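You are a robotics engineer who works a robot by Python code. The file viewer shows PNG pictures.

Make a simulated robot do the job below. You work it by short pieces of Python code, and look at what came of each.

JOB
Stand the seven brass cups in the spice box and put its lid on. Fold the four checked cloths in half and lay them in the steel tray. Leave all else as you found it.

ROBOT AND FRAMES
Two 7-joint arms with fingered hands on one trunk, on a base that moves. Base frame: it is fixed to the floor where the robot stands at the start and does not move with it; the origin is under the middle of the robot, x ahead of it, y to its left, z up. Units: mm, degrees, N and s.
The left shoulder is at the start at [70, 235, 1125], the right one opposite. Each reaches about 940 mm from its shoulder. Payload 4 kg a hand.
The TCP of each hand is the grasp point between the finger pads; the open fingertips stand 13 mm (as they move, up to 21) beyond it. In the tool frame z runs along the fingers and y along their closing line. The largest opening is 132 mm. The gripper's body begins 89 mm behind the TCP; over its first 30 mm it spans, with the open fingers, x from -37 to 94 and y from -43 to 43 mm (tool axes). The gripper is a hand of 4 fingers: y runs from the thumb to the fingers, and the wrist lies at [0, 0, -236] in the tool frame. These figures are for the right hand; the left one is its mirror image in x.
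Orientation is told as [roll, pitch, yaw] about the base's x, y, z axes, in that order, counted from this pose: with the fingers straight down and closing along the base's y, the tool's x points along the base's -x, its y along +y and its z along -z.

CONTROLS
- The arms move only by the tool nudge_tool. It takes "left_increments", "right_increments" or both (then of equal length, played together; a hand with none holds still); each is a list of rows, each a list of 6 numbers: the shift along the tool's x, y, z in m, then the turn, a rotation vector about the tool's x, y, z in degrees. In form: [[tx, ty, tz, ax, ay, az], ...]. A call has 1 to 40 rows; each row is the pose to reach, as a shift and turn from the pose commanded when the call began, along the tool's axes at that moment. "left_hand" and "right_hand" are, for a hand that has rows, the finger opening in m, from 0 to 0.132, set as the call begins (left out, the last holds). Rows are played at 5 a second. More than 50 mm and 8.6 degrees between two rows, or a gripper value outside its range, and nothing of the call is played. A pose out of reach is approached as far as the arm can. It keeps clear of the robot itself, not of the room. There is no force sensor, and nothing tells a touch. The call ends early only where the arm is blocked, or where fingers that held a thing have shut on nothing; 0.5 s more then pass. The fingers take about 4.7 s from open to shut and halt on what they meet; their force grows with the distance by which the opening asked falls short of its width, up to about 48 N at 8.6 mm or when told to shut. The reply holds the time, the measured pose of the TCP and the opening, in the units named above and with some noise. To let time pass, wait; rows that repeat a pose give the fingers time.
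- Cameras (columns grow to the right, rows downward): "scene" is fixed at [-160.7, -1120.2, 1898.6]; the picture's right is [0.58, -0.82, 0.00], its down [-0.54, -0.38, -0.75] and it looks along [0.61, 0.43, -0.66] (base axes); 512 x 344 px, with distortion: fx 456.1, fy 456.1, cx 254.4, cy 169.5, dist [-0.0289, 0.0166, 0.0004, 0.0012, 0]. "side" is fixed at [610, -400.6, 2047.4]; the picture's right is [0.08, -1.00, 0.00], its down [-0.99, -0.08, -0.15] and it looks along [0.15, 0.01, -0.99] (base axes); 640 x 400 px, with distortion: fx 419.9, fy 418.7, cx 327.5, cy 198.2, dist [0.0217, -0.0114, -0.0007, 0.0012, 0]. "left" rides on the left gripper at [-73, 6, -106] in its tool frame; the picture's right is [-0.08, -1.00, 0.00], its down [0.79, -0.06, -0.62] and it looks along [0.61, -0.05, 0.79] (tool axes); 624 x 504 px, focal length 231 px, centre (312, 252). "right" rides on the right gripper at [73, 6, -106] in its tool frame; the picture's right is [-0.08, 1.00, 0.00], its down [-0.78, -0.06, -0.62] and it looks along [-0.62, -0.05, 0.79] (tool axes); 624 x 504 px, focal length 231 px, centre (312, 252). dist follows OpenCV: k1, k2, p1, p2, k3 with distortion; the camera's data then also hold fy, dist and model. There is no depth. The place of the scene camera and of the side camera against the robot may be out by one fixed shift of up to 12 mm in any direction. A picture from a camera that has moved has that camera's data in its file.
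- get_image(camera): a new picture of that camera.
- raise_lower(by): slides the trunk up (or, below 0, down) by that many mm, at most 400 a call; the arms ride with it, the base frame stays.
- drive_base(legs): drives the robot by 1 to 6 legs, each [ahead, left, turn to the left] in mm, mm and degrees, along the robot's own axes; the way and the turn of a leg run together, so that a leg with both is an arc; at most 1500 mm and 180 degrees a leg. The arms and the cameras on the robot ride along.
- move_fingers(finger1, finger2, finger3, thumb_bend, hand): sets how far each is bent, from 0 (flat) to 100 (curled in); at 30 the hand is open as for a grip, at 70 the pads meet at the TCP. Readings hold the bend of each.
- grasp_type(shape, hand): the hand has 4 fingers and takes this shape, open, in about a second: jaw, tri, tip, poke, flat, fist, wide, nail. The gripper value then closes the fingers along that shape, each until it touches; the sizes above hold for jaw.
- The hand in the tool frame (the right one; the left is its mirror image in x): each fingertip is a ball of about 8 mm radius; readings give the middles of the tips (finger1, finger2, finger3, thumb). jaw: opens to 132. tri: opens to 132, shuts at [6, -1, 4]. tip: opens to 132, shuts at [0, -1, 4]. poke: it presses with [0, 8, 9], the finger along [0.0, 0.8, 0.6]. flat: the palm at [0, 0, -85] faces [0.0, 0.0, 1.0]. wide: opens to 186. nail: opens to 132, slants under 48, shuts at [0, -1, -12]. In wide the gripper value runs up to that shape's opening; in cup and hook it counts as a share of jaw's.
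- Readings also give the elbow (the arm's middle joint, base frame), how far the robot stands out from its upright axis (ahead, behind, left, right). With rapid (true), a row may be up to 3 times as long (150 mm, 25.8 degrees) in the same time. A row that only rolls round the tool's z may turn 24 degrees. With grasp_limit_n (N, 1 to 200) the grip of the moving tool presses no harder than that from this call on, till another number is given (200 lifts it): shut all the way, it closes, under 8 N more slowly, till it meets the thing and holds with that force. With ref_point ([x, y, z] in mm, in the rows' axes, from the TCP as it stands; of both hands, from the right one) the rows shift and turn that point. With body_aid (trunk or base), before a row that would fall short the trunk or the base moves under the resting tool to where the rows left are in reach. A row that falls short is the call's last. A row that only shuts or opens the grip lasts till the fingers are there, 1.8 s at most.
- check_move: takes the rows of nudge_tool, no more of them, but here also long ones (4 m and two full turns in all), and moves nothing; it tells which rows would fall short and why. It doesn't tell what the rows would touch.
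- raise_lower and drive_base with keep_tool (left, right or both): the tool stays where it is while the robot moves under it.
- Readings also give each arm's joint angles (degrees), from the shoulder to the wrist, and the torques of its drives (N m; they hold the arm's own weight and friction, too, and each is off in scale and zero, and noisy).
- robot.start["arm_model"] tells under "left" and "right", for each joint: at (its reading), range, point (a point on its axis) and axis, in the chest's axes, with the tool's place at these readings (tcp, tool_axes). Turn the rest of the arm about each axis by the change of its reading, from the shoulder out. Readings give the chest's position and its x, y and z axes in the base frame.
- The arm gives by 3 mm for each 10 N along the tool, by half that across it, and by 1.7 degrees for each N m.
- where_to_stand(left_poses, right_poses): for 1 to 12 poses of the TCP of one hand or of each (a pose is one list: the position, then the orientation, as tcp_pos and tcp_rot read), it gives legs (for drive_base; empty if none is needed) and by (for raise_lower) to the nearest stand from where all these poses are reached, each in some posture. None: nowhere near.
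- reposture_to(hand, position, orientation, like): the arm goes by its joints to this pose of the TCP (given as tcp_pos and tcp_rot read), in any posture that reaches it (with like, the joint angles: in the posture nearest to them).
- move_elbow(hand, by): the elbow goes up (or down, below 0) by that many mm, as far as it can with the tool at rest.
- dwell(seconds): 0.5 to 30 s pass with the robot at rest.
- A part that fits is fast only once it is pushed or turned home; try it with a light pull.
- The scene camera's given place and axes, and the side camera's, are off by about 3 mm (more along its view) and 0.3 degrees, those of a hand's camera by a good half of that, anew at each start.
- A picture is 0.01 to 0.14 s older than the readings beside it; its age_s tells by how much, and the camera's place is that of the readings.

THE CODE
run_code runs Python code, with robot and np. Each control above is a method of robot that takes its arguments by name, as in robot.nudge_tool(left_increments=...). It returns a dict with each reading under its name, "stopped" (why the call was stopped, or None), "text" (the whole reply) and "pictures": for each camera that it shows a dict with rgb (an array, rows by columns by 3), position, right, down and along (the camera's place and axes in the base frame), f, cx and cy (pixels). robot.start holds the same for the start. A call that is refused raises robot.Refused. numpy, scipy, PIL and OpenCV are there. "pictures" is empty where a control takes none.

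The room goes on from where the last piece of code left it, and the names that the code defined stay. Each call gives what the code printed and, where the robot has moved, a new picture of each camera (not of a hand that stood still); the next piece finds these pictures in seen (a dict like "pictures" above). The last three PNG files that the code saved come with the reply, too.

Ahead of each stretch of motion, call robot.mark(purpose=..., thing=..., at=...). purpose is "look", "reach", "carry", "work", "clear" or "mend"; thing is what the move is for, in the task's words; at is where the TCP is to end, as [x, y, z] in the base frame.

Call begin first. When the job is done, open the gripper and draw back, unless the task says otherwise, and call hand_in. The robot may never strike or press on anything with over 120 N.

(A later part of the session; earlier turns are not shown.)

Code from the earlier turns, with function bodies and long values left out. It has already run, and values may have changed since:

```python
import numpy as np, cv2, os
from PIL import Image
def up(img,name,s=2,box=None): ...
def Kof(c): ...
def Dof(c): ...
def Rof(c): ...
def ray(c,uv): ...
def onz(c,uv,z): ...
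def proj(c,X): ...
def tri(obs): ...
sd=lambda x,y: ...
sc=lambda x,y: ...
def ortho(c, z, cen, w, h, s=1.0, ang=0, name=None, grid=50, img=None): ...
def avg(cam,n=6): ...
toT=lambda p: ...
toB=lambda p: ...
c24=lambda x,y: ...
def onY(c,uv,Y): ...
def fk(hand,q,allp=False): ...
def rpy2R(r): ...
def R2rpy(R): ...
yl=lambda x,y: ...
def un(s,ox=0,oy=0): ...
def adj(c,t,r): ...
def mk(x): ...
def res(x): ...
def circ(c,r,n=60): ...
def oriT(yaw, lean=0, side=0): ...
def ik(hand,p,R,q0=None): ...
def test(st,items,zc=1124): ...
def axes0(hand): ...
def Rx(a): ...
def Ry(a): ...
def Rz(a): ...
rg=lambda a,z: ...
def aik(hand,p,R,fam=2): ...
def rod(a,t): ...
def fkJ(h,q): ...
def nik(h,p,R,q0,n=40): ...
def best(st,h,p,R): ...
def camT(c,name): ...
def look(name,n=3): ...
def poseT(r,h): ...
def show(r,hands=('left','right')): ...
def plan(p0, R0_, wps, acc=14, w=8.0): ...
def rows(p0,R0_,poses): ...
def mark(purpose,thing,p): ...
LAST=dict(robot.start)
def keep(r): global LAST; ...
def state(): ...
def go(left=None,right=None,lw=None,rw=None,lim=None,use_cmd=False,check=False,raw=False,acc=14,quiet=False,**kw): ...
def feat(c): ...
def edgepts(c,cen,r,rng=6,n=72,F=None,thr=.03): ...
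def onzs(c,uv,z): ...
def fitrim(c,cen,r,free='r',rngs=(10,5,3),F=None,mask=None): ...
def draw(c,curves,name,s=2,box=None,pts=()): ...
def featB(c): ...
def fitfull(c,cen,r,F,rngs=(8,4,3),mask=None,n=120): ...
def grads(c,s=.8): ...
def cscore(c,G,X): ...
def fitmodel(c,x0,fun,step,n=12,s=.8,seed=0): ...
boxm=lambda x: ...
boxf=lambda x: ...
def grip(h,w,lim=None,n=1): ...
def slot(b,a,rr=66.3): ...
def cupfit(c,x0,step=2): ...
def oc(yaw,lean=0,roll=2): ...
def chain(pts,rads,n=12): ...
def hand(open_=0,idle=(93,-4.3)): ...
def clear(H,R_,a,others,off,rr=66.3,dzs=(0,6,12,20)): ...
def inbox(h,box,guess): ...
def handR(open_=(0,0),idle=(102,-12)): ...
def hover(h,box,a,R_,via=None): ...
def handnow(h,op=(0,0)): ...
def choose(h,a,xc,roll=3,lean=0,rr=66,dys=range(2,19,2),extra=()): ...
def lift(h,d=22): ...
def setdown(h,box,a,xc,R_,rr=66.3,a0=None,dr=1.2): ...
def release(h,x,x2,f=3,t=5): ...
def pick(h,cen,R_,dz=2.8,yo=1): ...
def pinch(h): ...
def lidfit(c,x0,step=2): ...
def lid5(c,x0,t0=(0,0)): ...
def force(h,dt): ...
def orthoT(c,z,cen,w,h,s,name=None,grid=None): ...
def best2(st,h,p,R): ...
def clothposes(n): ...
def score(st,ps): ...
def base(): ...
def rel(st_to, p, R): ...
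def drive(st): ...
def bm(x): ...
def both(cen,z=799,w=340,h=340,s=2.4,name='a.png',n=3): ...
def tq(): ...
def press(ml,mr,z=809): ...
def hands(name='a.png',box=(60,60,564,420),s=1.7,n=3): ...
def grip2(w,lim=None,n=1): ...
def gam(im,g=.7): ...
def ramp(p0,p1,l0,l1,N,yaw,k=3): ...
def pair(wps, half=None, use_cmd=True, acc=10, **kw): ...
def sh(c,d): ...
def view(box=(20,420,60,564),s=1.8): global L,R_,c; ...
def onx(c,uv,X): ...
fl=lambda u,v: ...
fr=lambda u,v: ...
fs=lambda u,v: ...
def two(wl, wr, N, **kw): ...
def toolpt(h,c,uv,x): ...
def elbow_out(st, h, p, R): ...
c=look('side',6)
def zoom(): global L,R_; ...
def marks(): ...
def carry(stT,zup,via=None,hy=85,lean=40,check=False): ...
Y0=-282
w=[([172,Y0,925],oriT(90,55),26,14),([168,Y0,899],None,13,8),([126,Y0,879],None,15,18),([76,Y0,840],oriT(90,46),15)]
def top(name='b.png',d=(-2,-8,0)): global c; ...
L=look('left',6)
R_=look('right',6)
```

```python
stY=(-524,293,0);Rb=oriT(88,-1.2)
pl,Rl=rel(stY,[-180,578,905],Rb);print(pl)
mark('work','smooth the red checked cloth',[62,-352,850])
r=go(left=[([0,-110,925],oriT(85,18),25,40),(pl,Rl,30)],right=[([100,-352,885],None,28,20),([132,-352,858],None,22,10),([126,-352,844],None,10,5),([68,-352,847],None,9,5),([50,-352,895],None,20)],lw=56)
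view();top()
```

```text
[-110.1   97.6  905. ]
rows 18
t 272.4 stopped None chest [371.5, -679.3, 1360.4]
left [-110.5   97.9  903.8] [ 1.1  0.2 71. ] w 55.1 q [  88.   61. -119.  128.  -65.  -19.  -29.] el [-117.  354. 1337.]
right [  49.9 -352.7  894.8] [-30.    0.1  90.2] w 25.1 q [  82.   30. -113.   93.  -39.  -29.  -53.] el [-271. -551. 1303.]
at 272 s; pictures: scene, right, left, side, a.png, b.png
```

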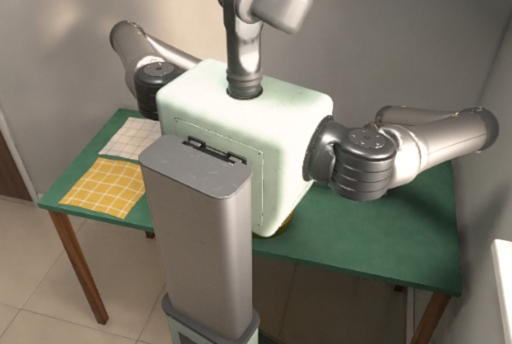

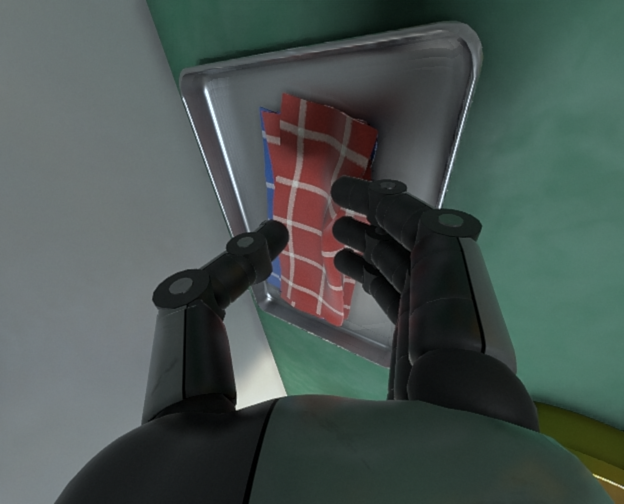

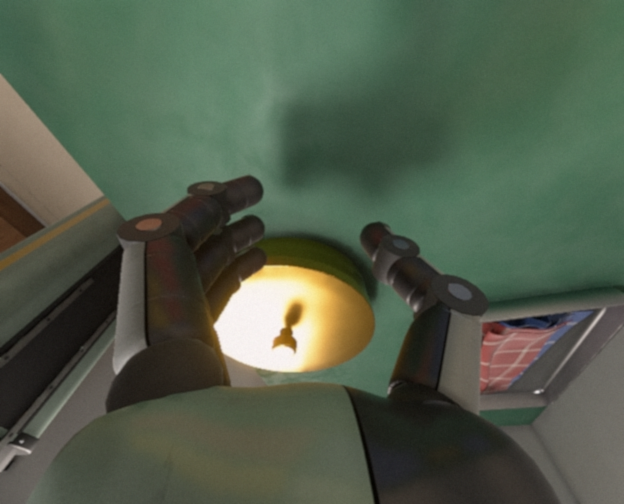

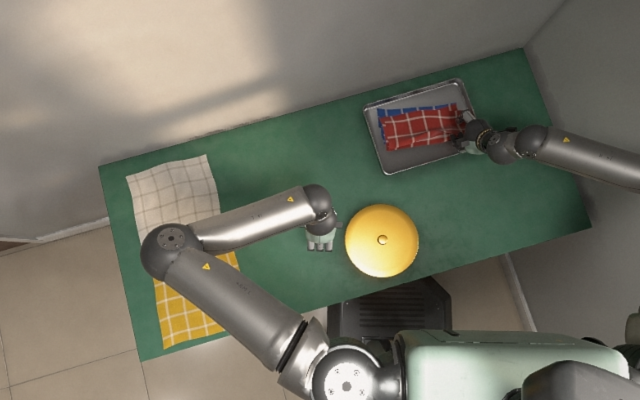

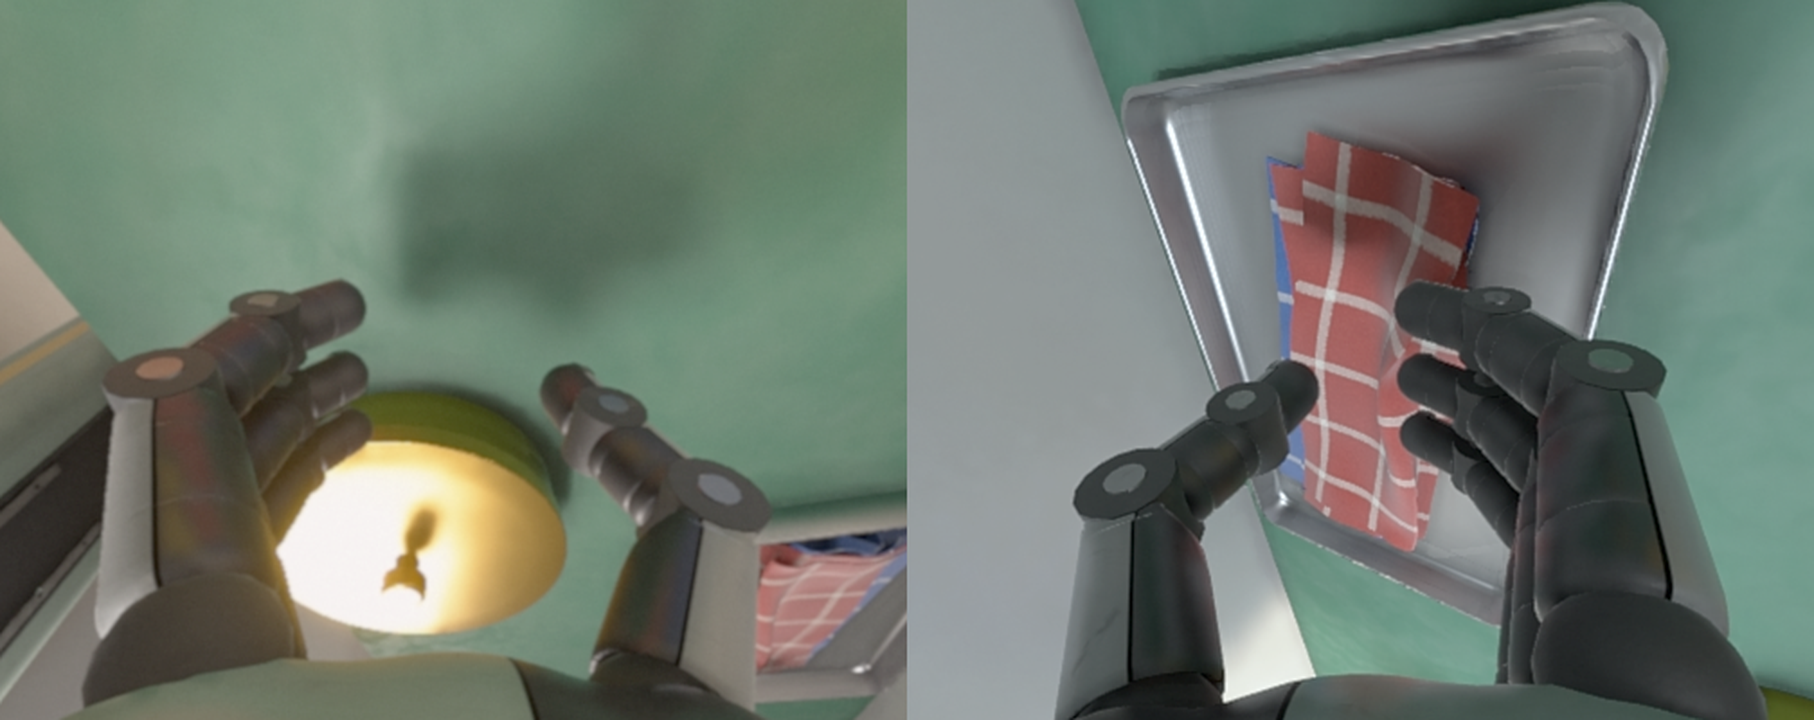

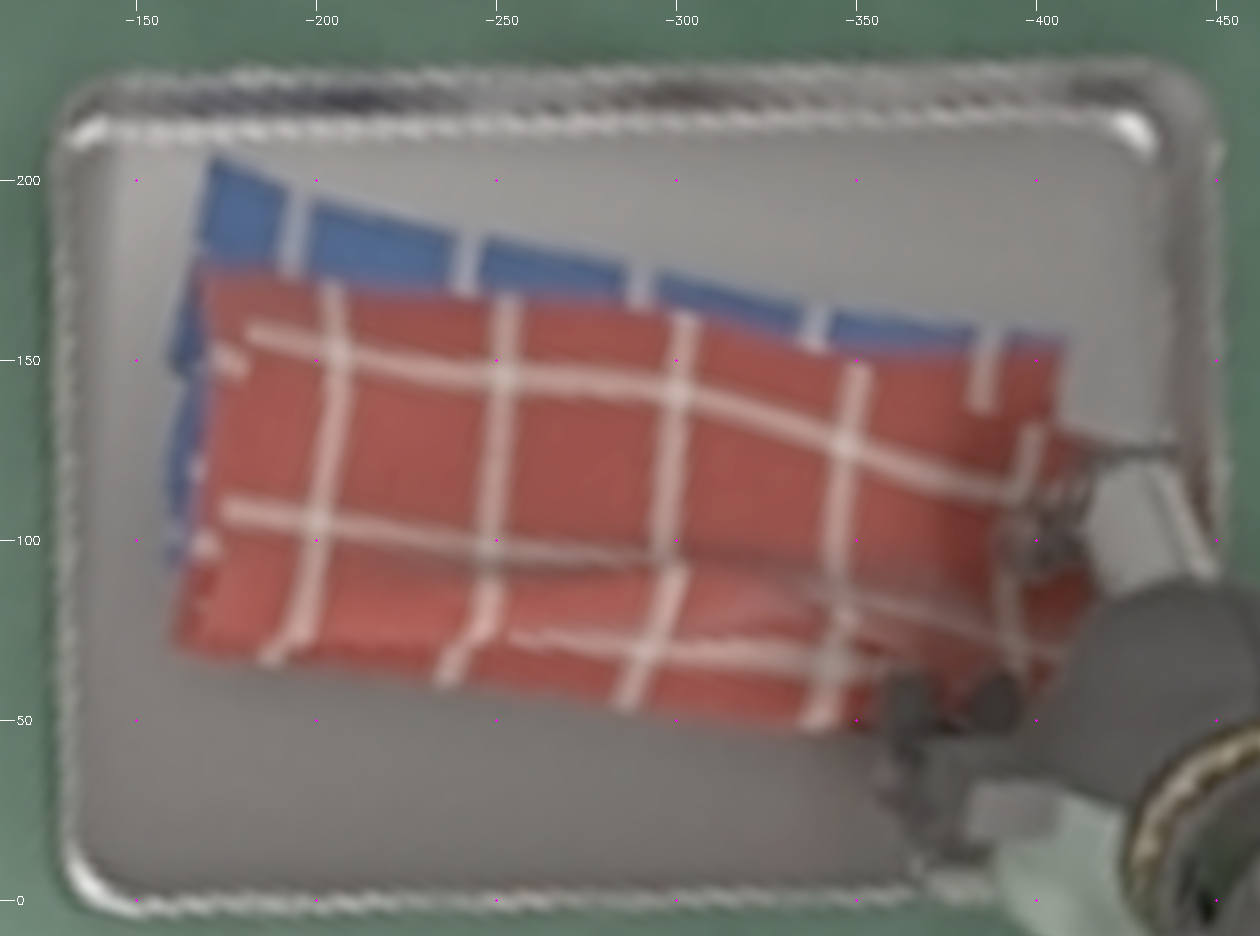

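```python
pr,Rr=rel(stY,[-200,398,920],Rb);print(pr)
mark('reach','yellow checked cloth',pr)
r=go(right=[([0,-280,930],oriT(85,18),30,50),(pr,Rr,36)],rw=60)
mark('reach','yellow checked cloth',[-200,398,920])
r=drive(stY)
both((-182,488),name='a.png',s=2.6,z=801)
top(d=(-2,-8,0))
```

```text
[-182.   -68.6  920. ]
rows 14
t 275.5 stopped None chest [370.9, -677.6, 1360.6]
right [-181.1  -67.8  919.6] [ 1.1  0.1 70.8] w 59.4 q [  87.   -9. -111.  101.  -70.   -6.   22.] el [-177. -335. 1330.]
t 278.2 stopped None chest [240.0, -320.1, 1360.4]
left [-168.8  584.   904.2] [ 1.1  0.1 86.8] w 55.1 q [  88.   61. -119.  128.  -66.  -19.  -28.] el [-244.  830. 1337.]
right [-191.7  404.8  919.9] [ 1.2 -0.1 86.6] w 59.4 q [  87.   -9. -111.  102.  -70.   -6.   22.] el [-115.  150. 1330.]
base [-516.2  307.8   -1.4] None
at 278 s; pictures: scene, right, left, side, a.png, b.png
```

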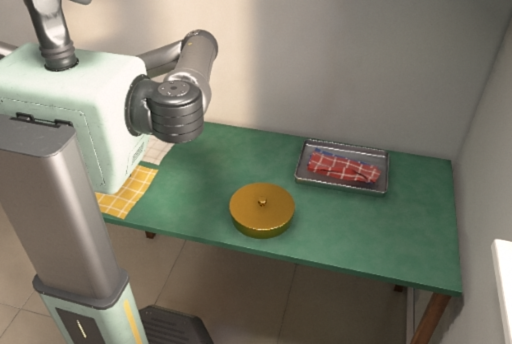

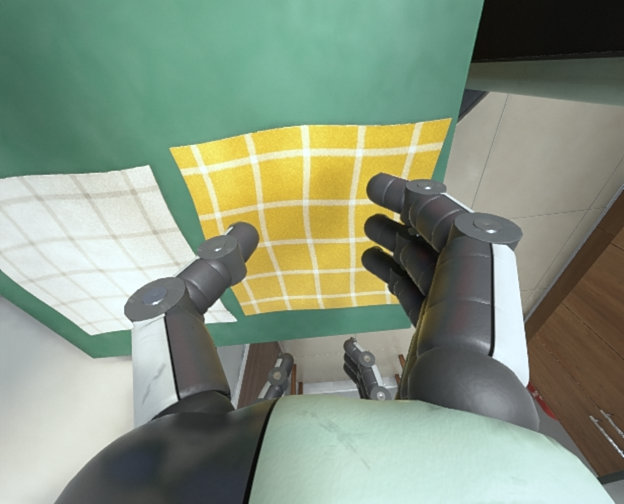

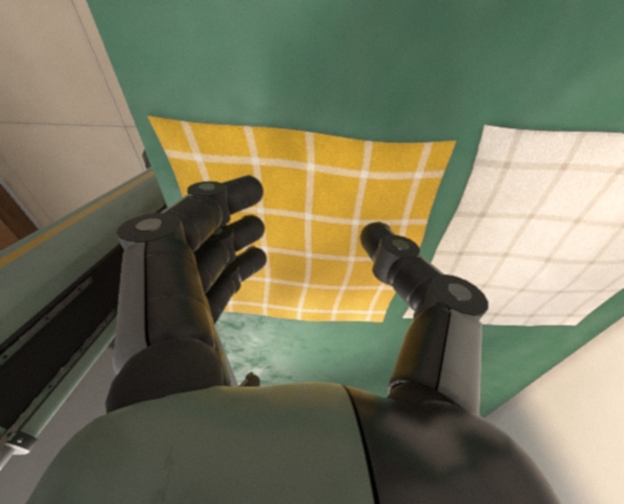

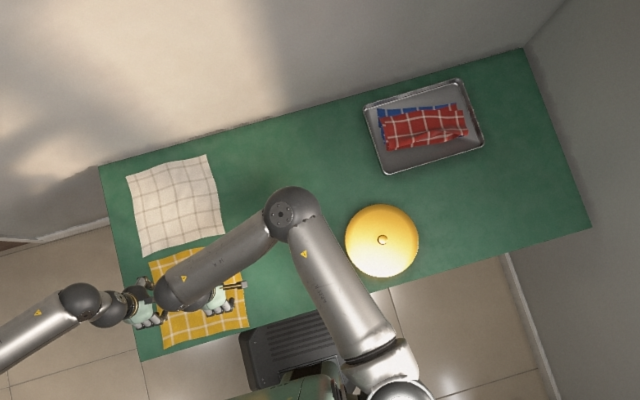

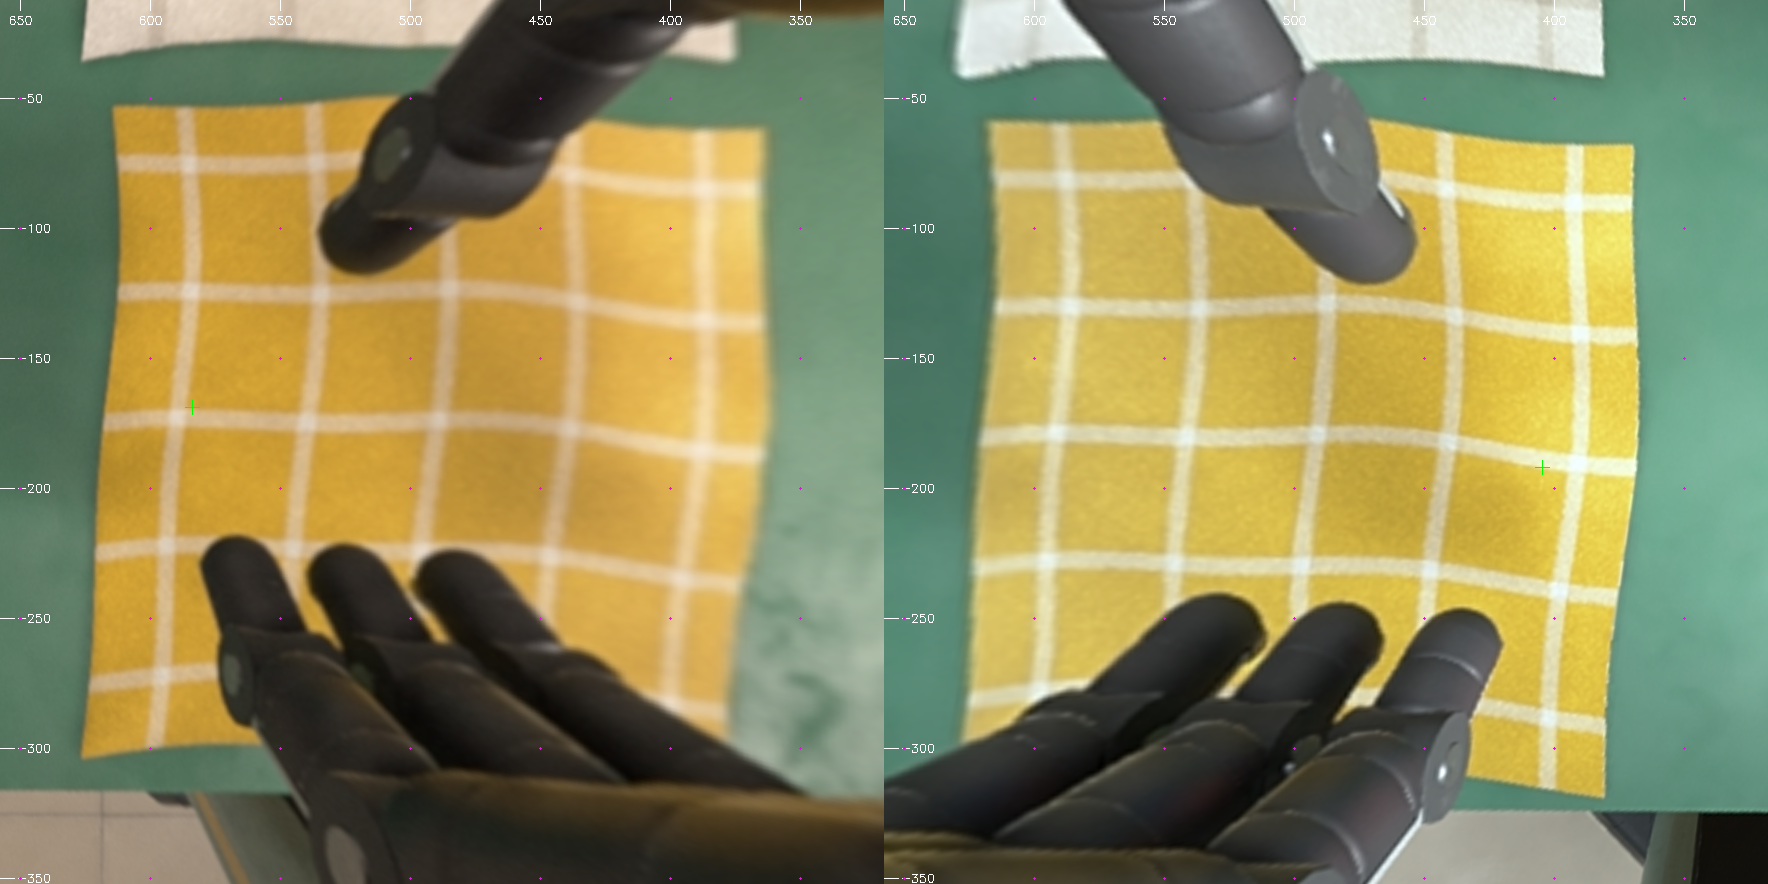

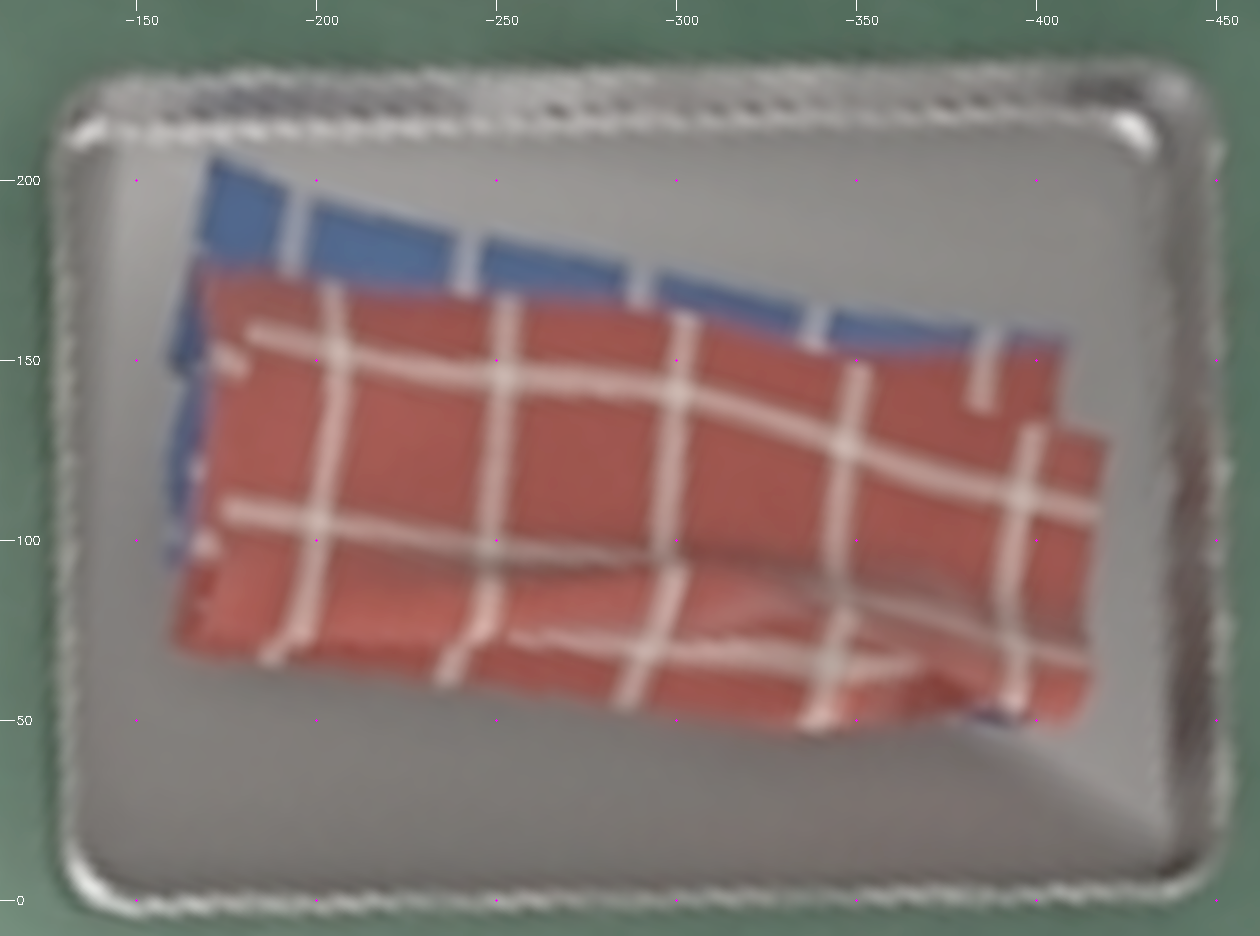

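```python
s=state();CMD={'left':s['left'],'right':s['right']};show(LAST)
both((-184,493),z=799,w=340,h=340,s=2.4)
c=look('side',4);up(gam(c['rgb']),'b.png',2)
c2=look('scene',4);up(gam(c2['rgb']),'c.png',2.4)
```

```text
t 278.2 stopped None chest [240.0, -320.1, 1360.4]
left [-168.8  584.   904.2] [ 1.1  0.1 86.8] w 55.1 q [  88.   61. -119.  128.  -66.  -19.  -28.] el [-244.  830. 1337.]
right [-191.7  404.8  919.9] [ 1.2 -0.1 86.6] w 59.4 q [  87.   -9. -111.  102.  -70.   -6.   22.] el [-115.  150. 1330.]
at 278 s; pictures: a.png, b.png, c.png
```

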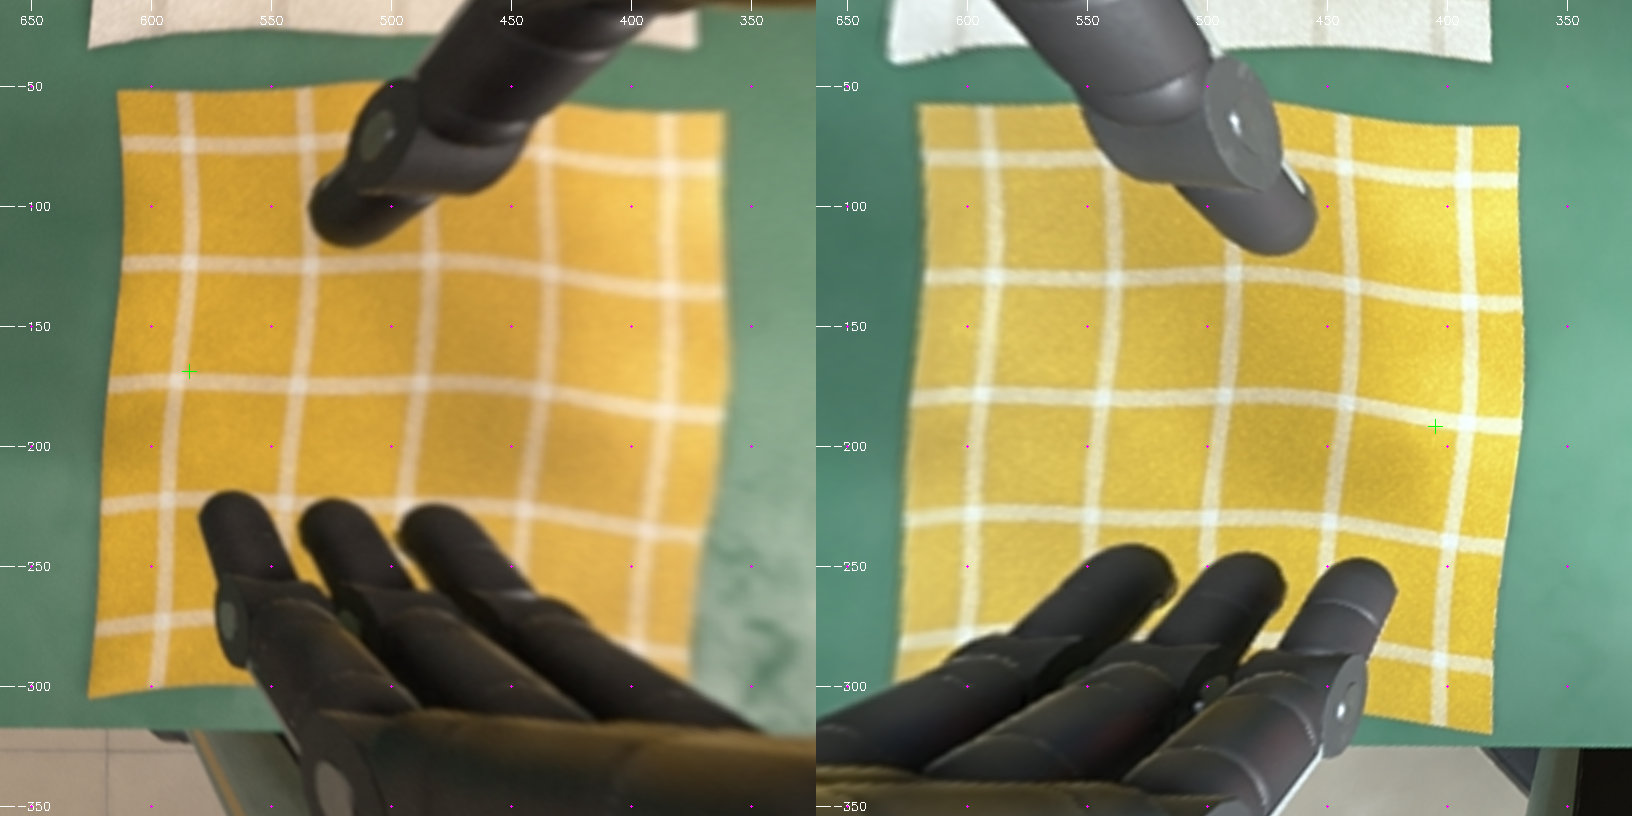

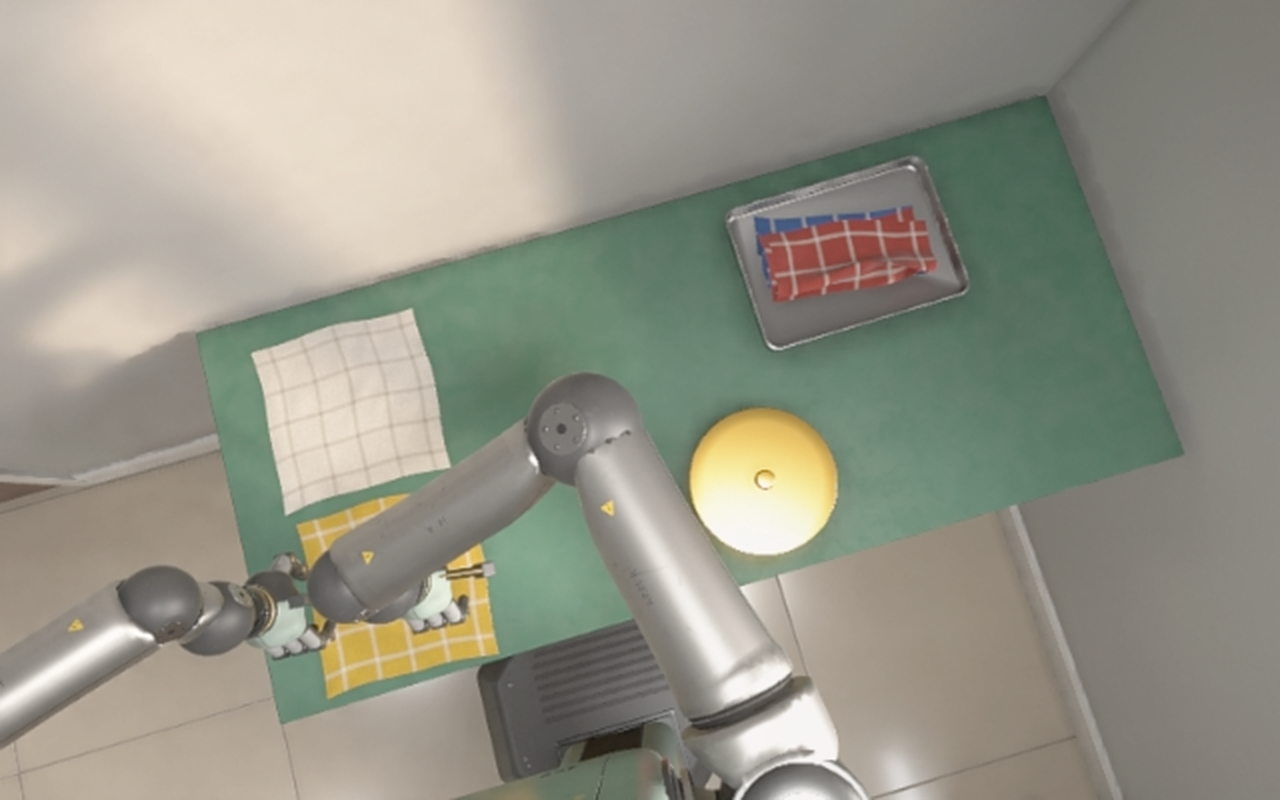

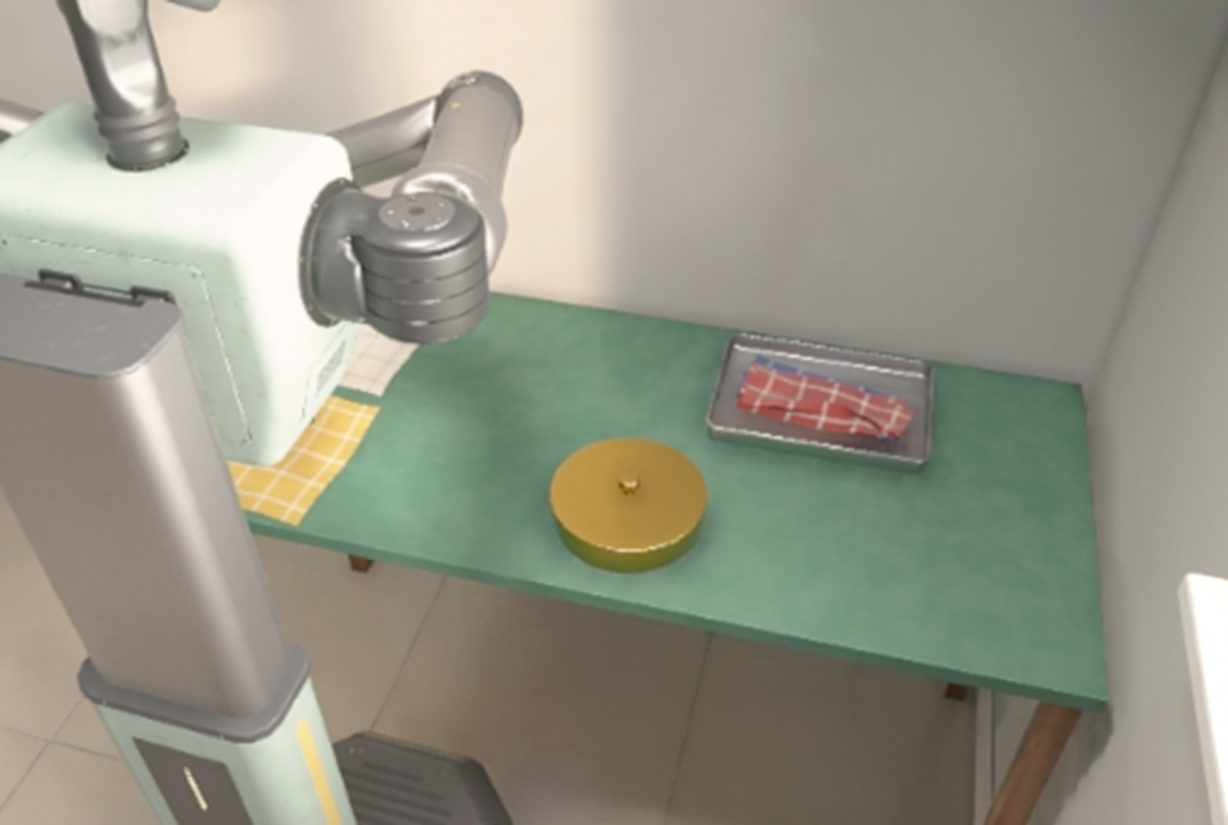

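```python
mark('reach','yellow checked cloth',[-208,405,813])
R1=oriT(86.7,-1.0)
two([([-191,583,845],R1),([-192.5,583,822],R1),([-192.5,583,809.3],R1)],[([-207,405,843],R1),([-208,405,820],R1),([-208,405,807],R1)],9,lw=60,rw=60,lim=15)
print(LAST['left_fingertips'],LAST['right_fingertips'])
view();marks()
```

```text
rows 9
t 280.5 stopped None chest [236.0, -319.9, 1361.7]
left [-192.8  584.5  814.9] [ 0.5  0.2 86.9] w 59.7 q [  75.   57. -123.  119.  -52.  -28.  -37.] el [-237.  816. 1291.]
right [-208.6  407.1  812.4] [ 0.8  0.  86.7] w 59.7 q [  73.  -11. -119.   90.  -64.  -16.   13.] el [-136.  162. 1249.]
[[-22.8, 37.5, 4.7], [0.2, 38.1, 5.2], [23.5, 37.7, 5.1], [-0.6, -39.5, 3.5]] [[23.7, 38.4, 5.2], [-0.8, 37.8, 5.2], [-23.3, 38.1, 5.2], [-0.1, -38.7, 3.3]]
at 280 s; pictures: scene, right, left, side, a.png, b.png
```

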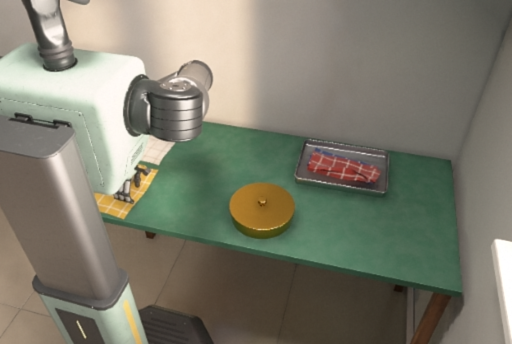

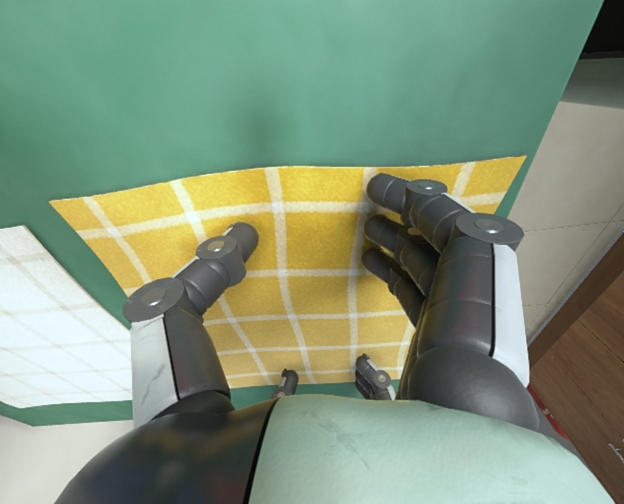

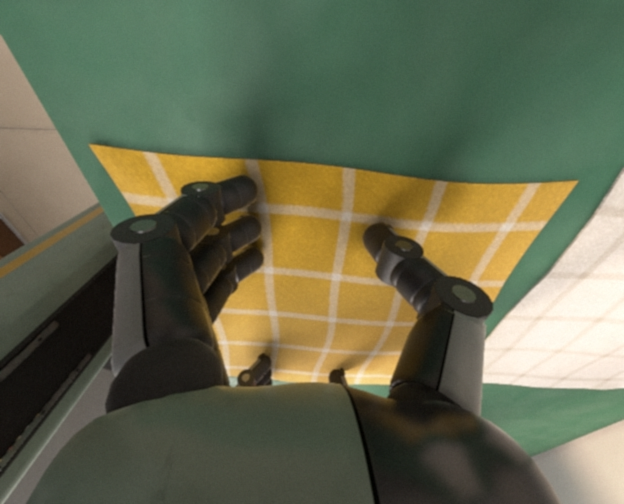

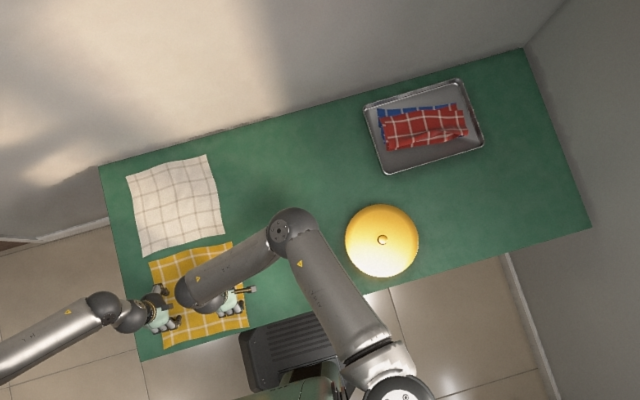

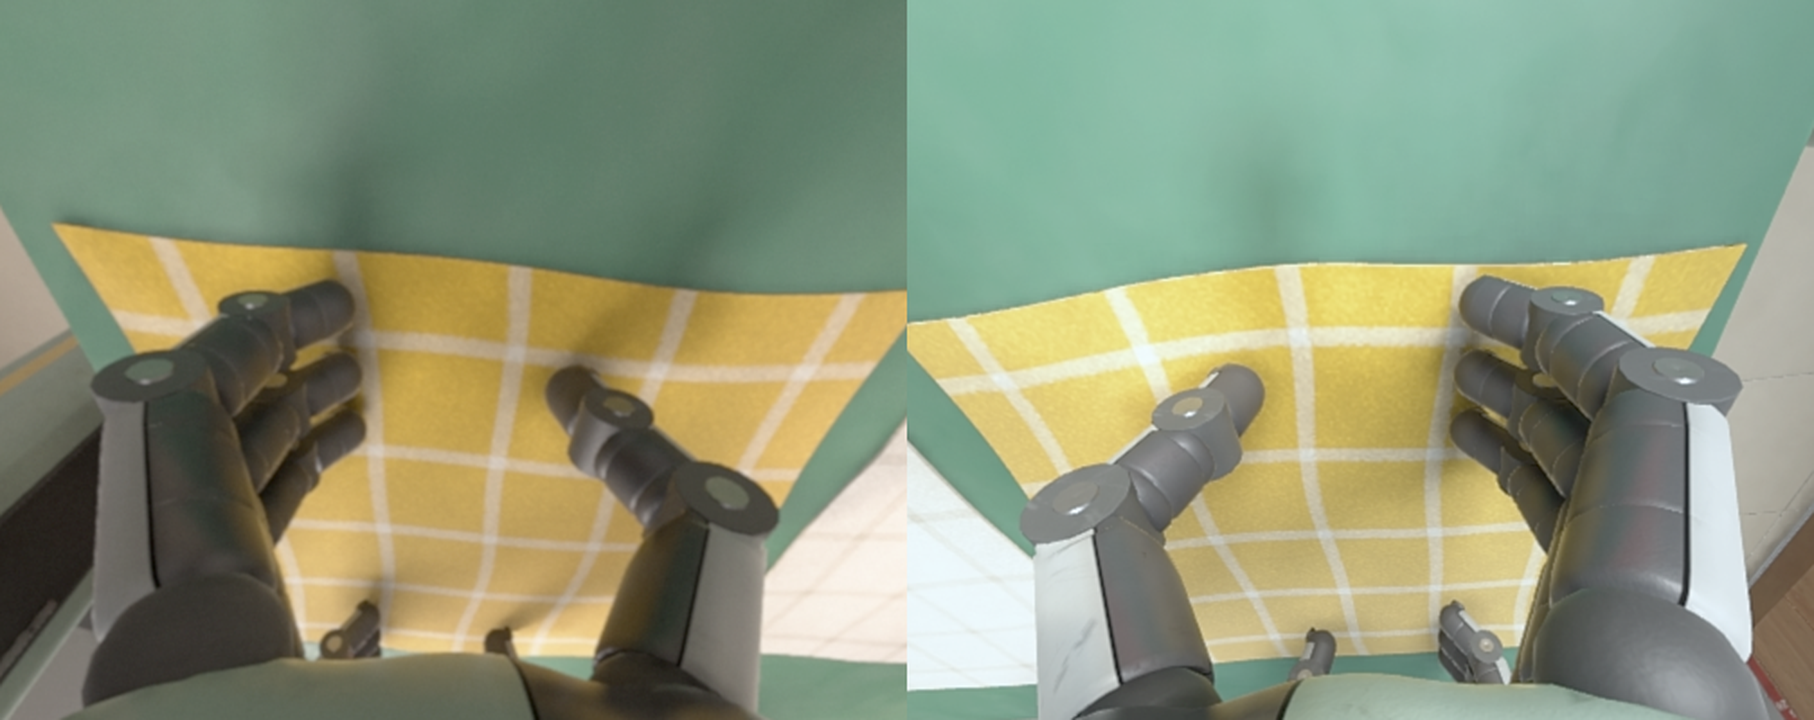

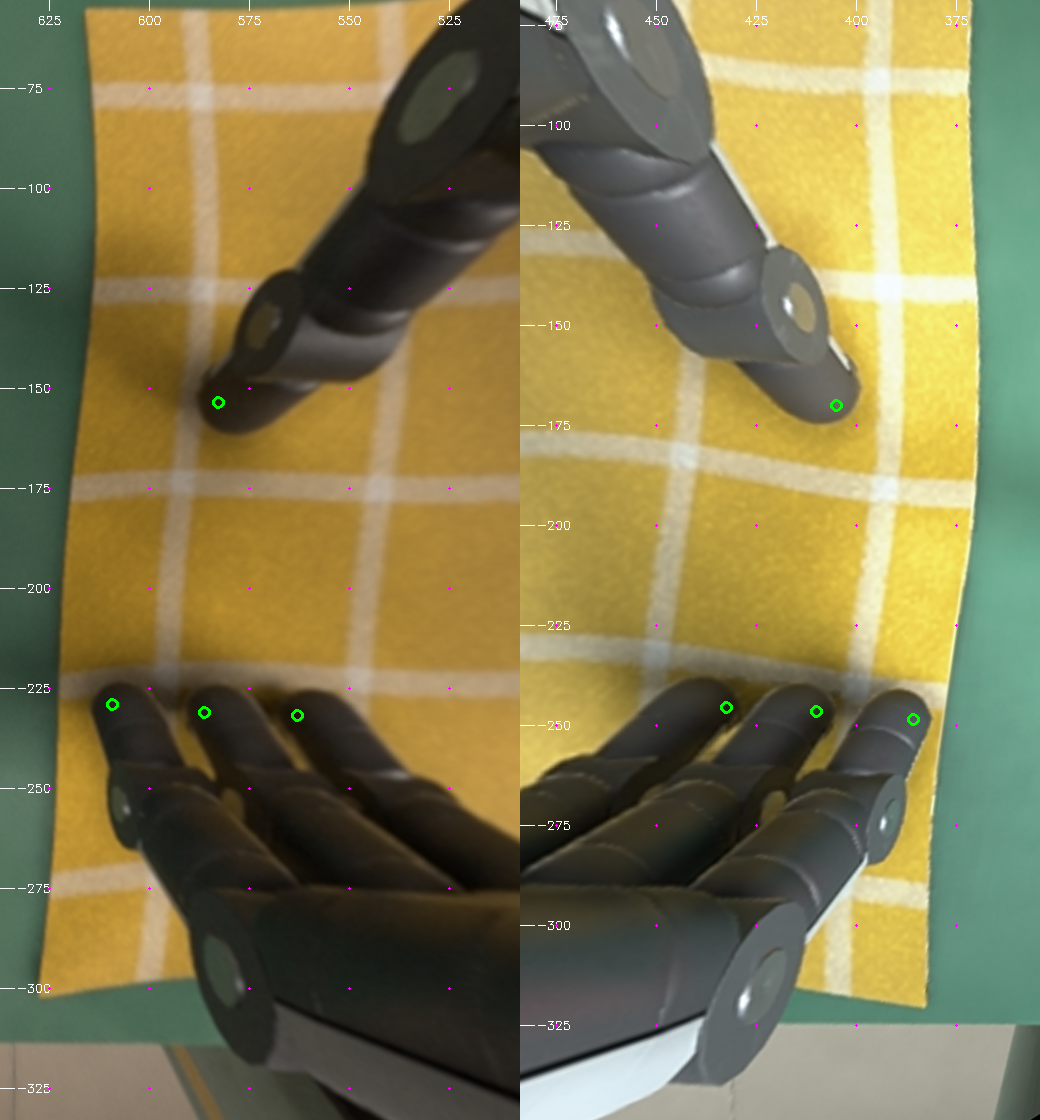

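```python
mark('work','yellow checked cloth',[-208,405,813])
pl=CMD['left'][0].copy();pr=CMD['right'][0].copy()
go(left=ramp(pl,pl+[0,0,-.3],-1,-2,5,86.7),right=ramp(pr,pr+[0,0,-.3],-1,-2,5,86.7),raw=True,use_cmd=True,lw=32,rw=32,lim=15)
print(LAST['left_fingertips'],LAST['right_fingertips'])
view();marks()
```

```text
rows 5
t 282.6 stopped None chest [234.3, -320.4, 1361.4]
left [-198.7  584.7  813.9] [ 2.8 -0.1 87. ] w 26.7 q [  75.   56. -123.  118.  -53.  -25.  -36.] el [-233.  812. 1289.]
right [-213.7  407.9  812.1] [ 3.   0.6 86.6] w 25.4 q [  73.  -11. -118.   88.  -65.  -13.   12.] el [-137.  162. 1247.]
[[-23.2, 30.1, 5.1], [-0.1, 18.4, 4.6], [23.4, 19.0, 3.8], [0.5, -13.7, 0.9]] [[23.5, 28.2, 6.4], [-0.1, 20.2, 5.1], [-23.1, 16.7, 4.4], [-0.6, -16.7, 0.8]]
at 283 s; pictures: scene, right, left, side, a.png, b.png
```

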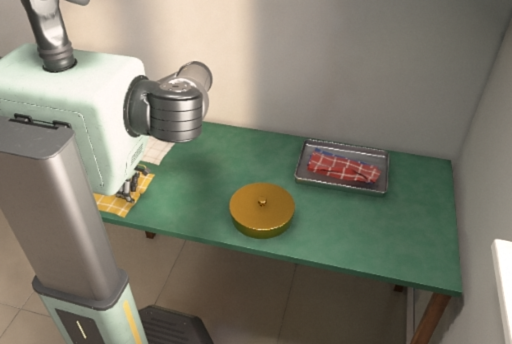

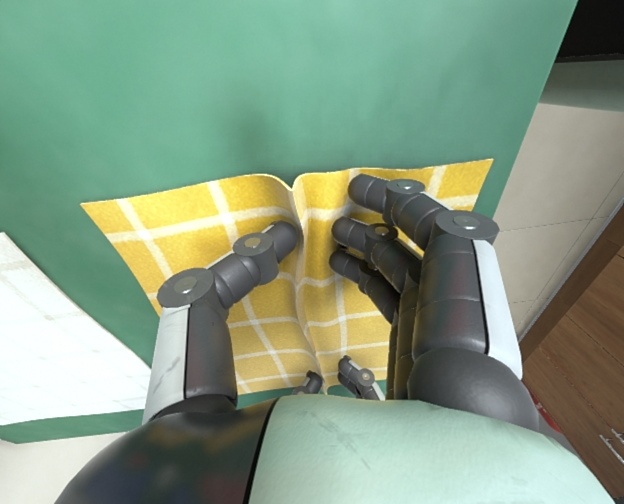

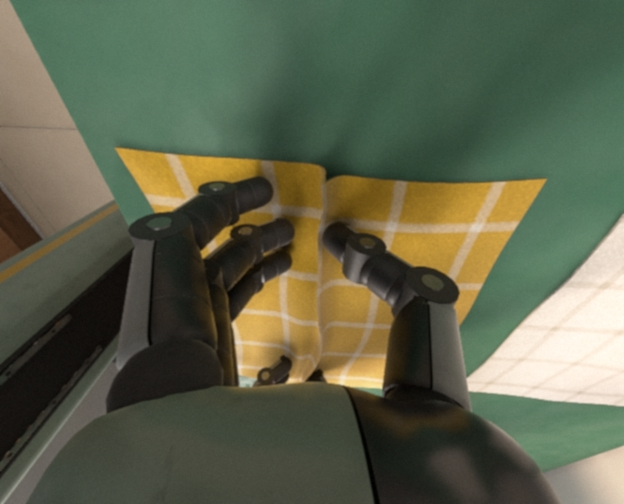

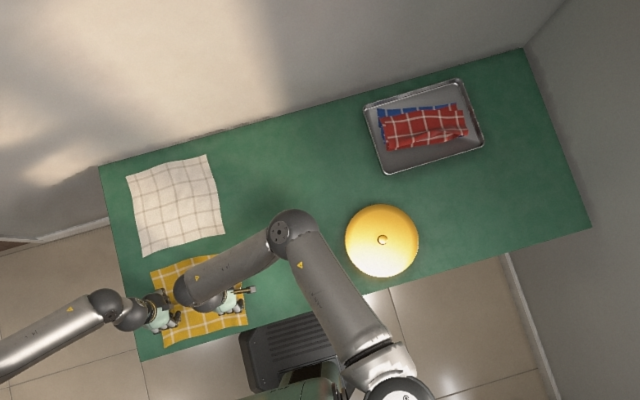

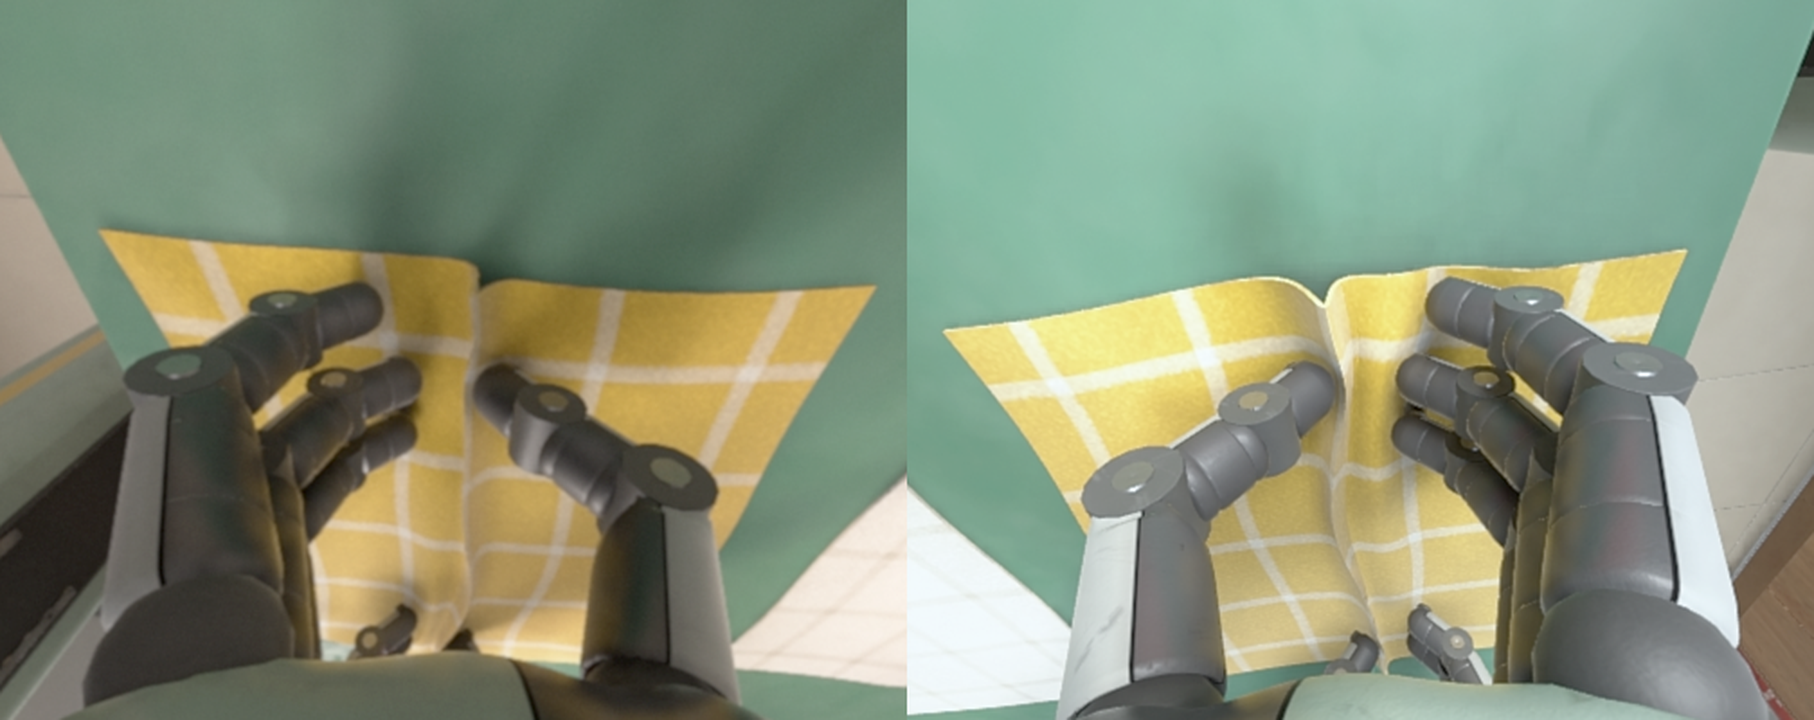

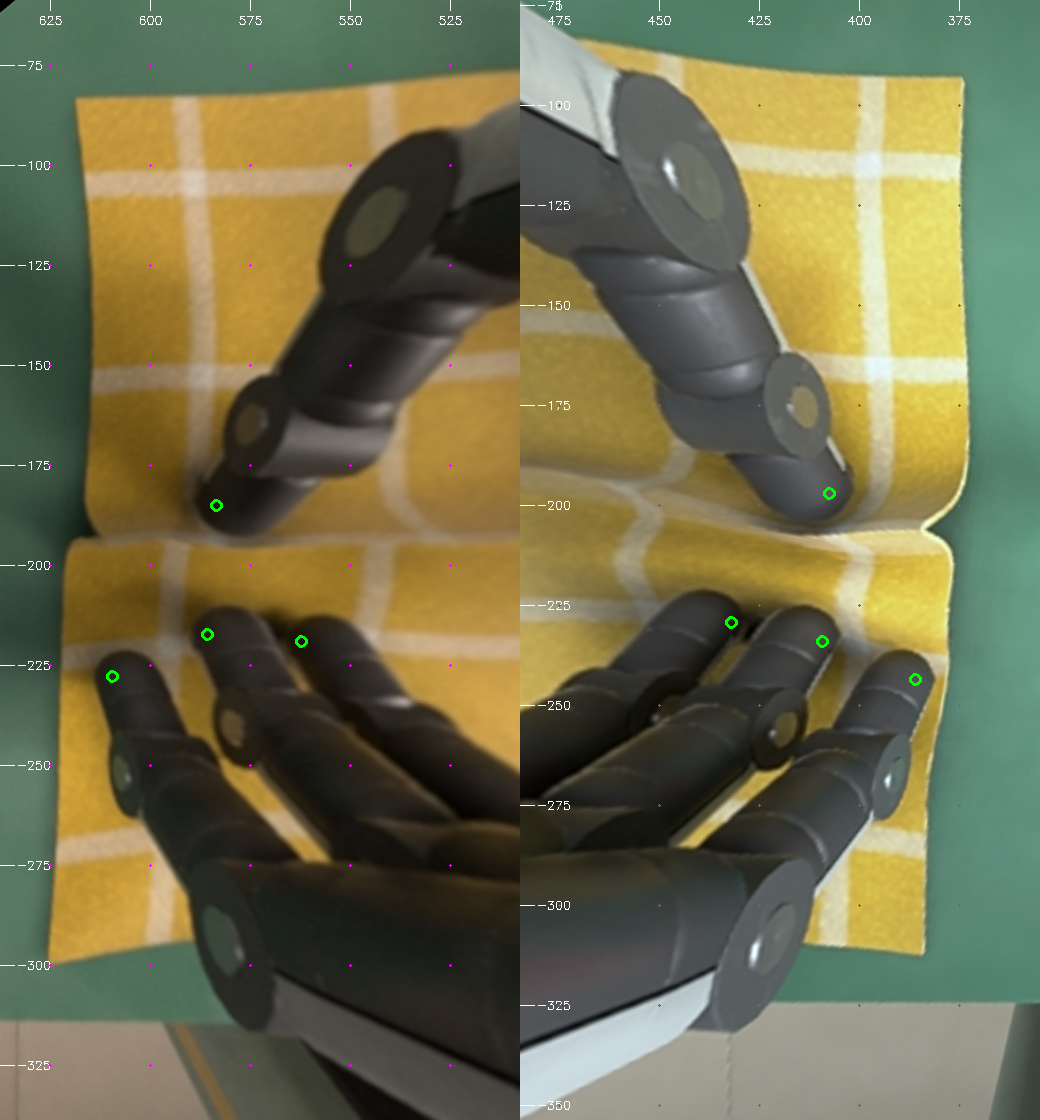

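```python
pl=CMD['left'][0].copy();pr=CMD['right'][0].copy()
go(left=ramp(pl,[-195.5,584,814.8],-3,-3.8,6,86.7,1),right=ramp(pr,[-208.5,406,812.4],-3,-3.8,6,86.7,1),raw=True,use_cmd=True,lw=0,rw=0,lim=15)
print(LAST['left_fingertips'],LAST['right_fingertips'])
zoom();marks()
```

```text
rows 6
t 284.5 stopped None chest [237.9, -317.8, 1361.5]
left [-195.9  585.6  816.1] [ 3.7  0.6 86.4] w 6.9 q [  76.   56. -123.  118.  -54.  -24.  -36.] el [-234.  814. 1292.]
right [-209.3  407.9  813.3] [ 3.8  0.6 86.6] w 7.3 q [  73.  -11. -118.   88.  -65.  -12.   12.] el [-136.  160. 1249.]
[[-23.6, 7.4, 1.9], [-0.3, 11.5, 5.0], [22.6, 7.5, 2.9], [0.2, -3.7, -0.8]] [[24.0, 5.0, 3.9], [0.3, 12.3, 4.6], [-22.7, 6.0, 3.1], [-0.1, -7.2, 0.5]]
at 284 s; pictures: scene, right, left, side, a.png, b.png
```

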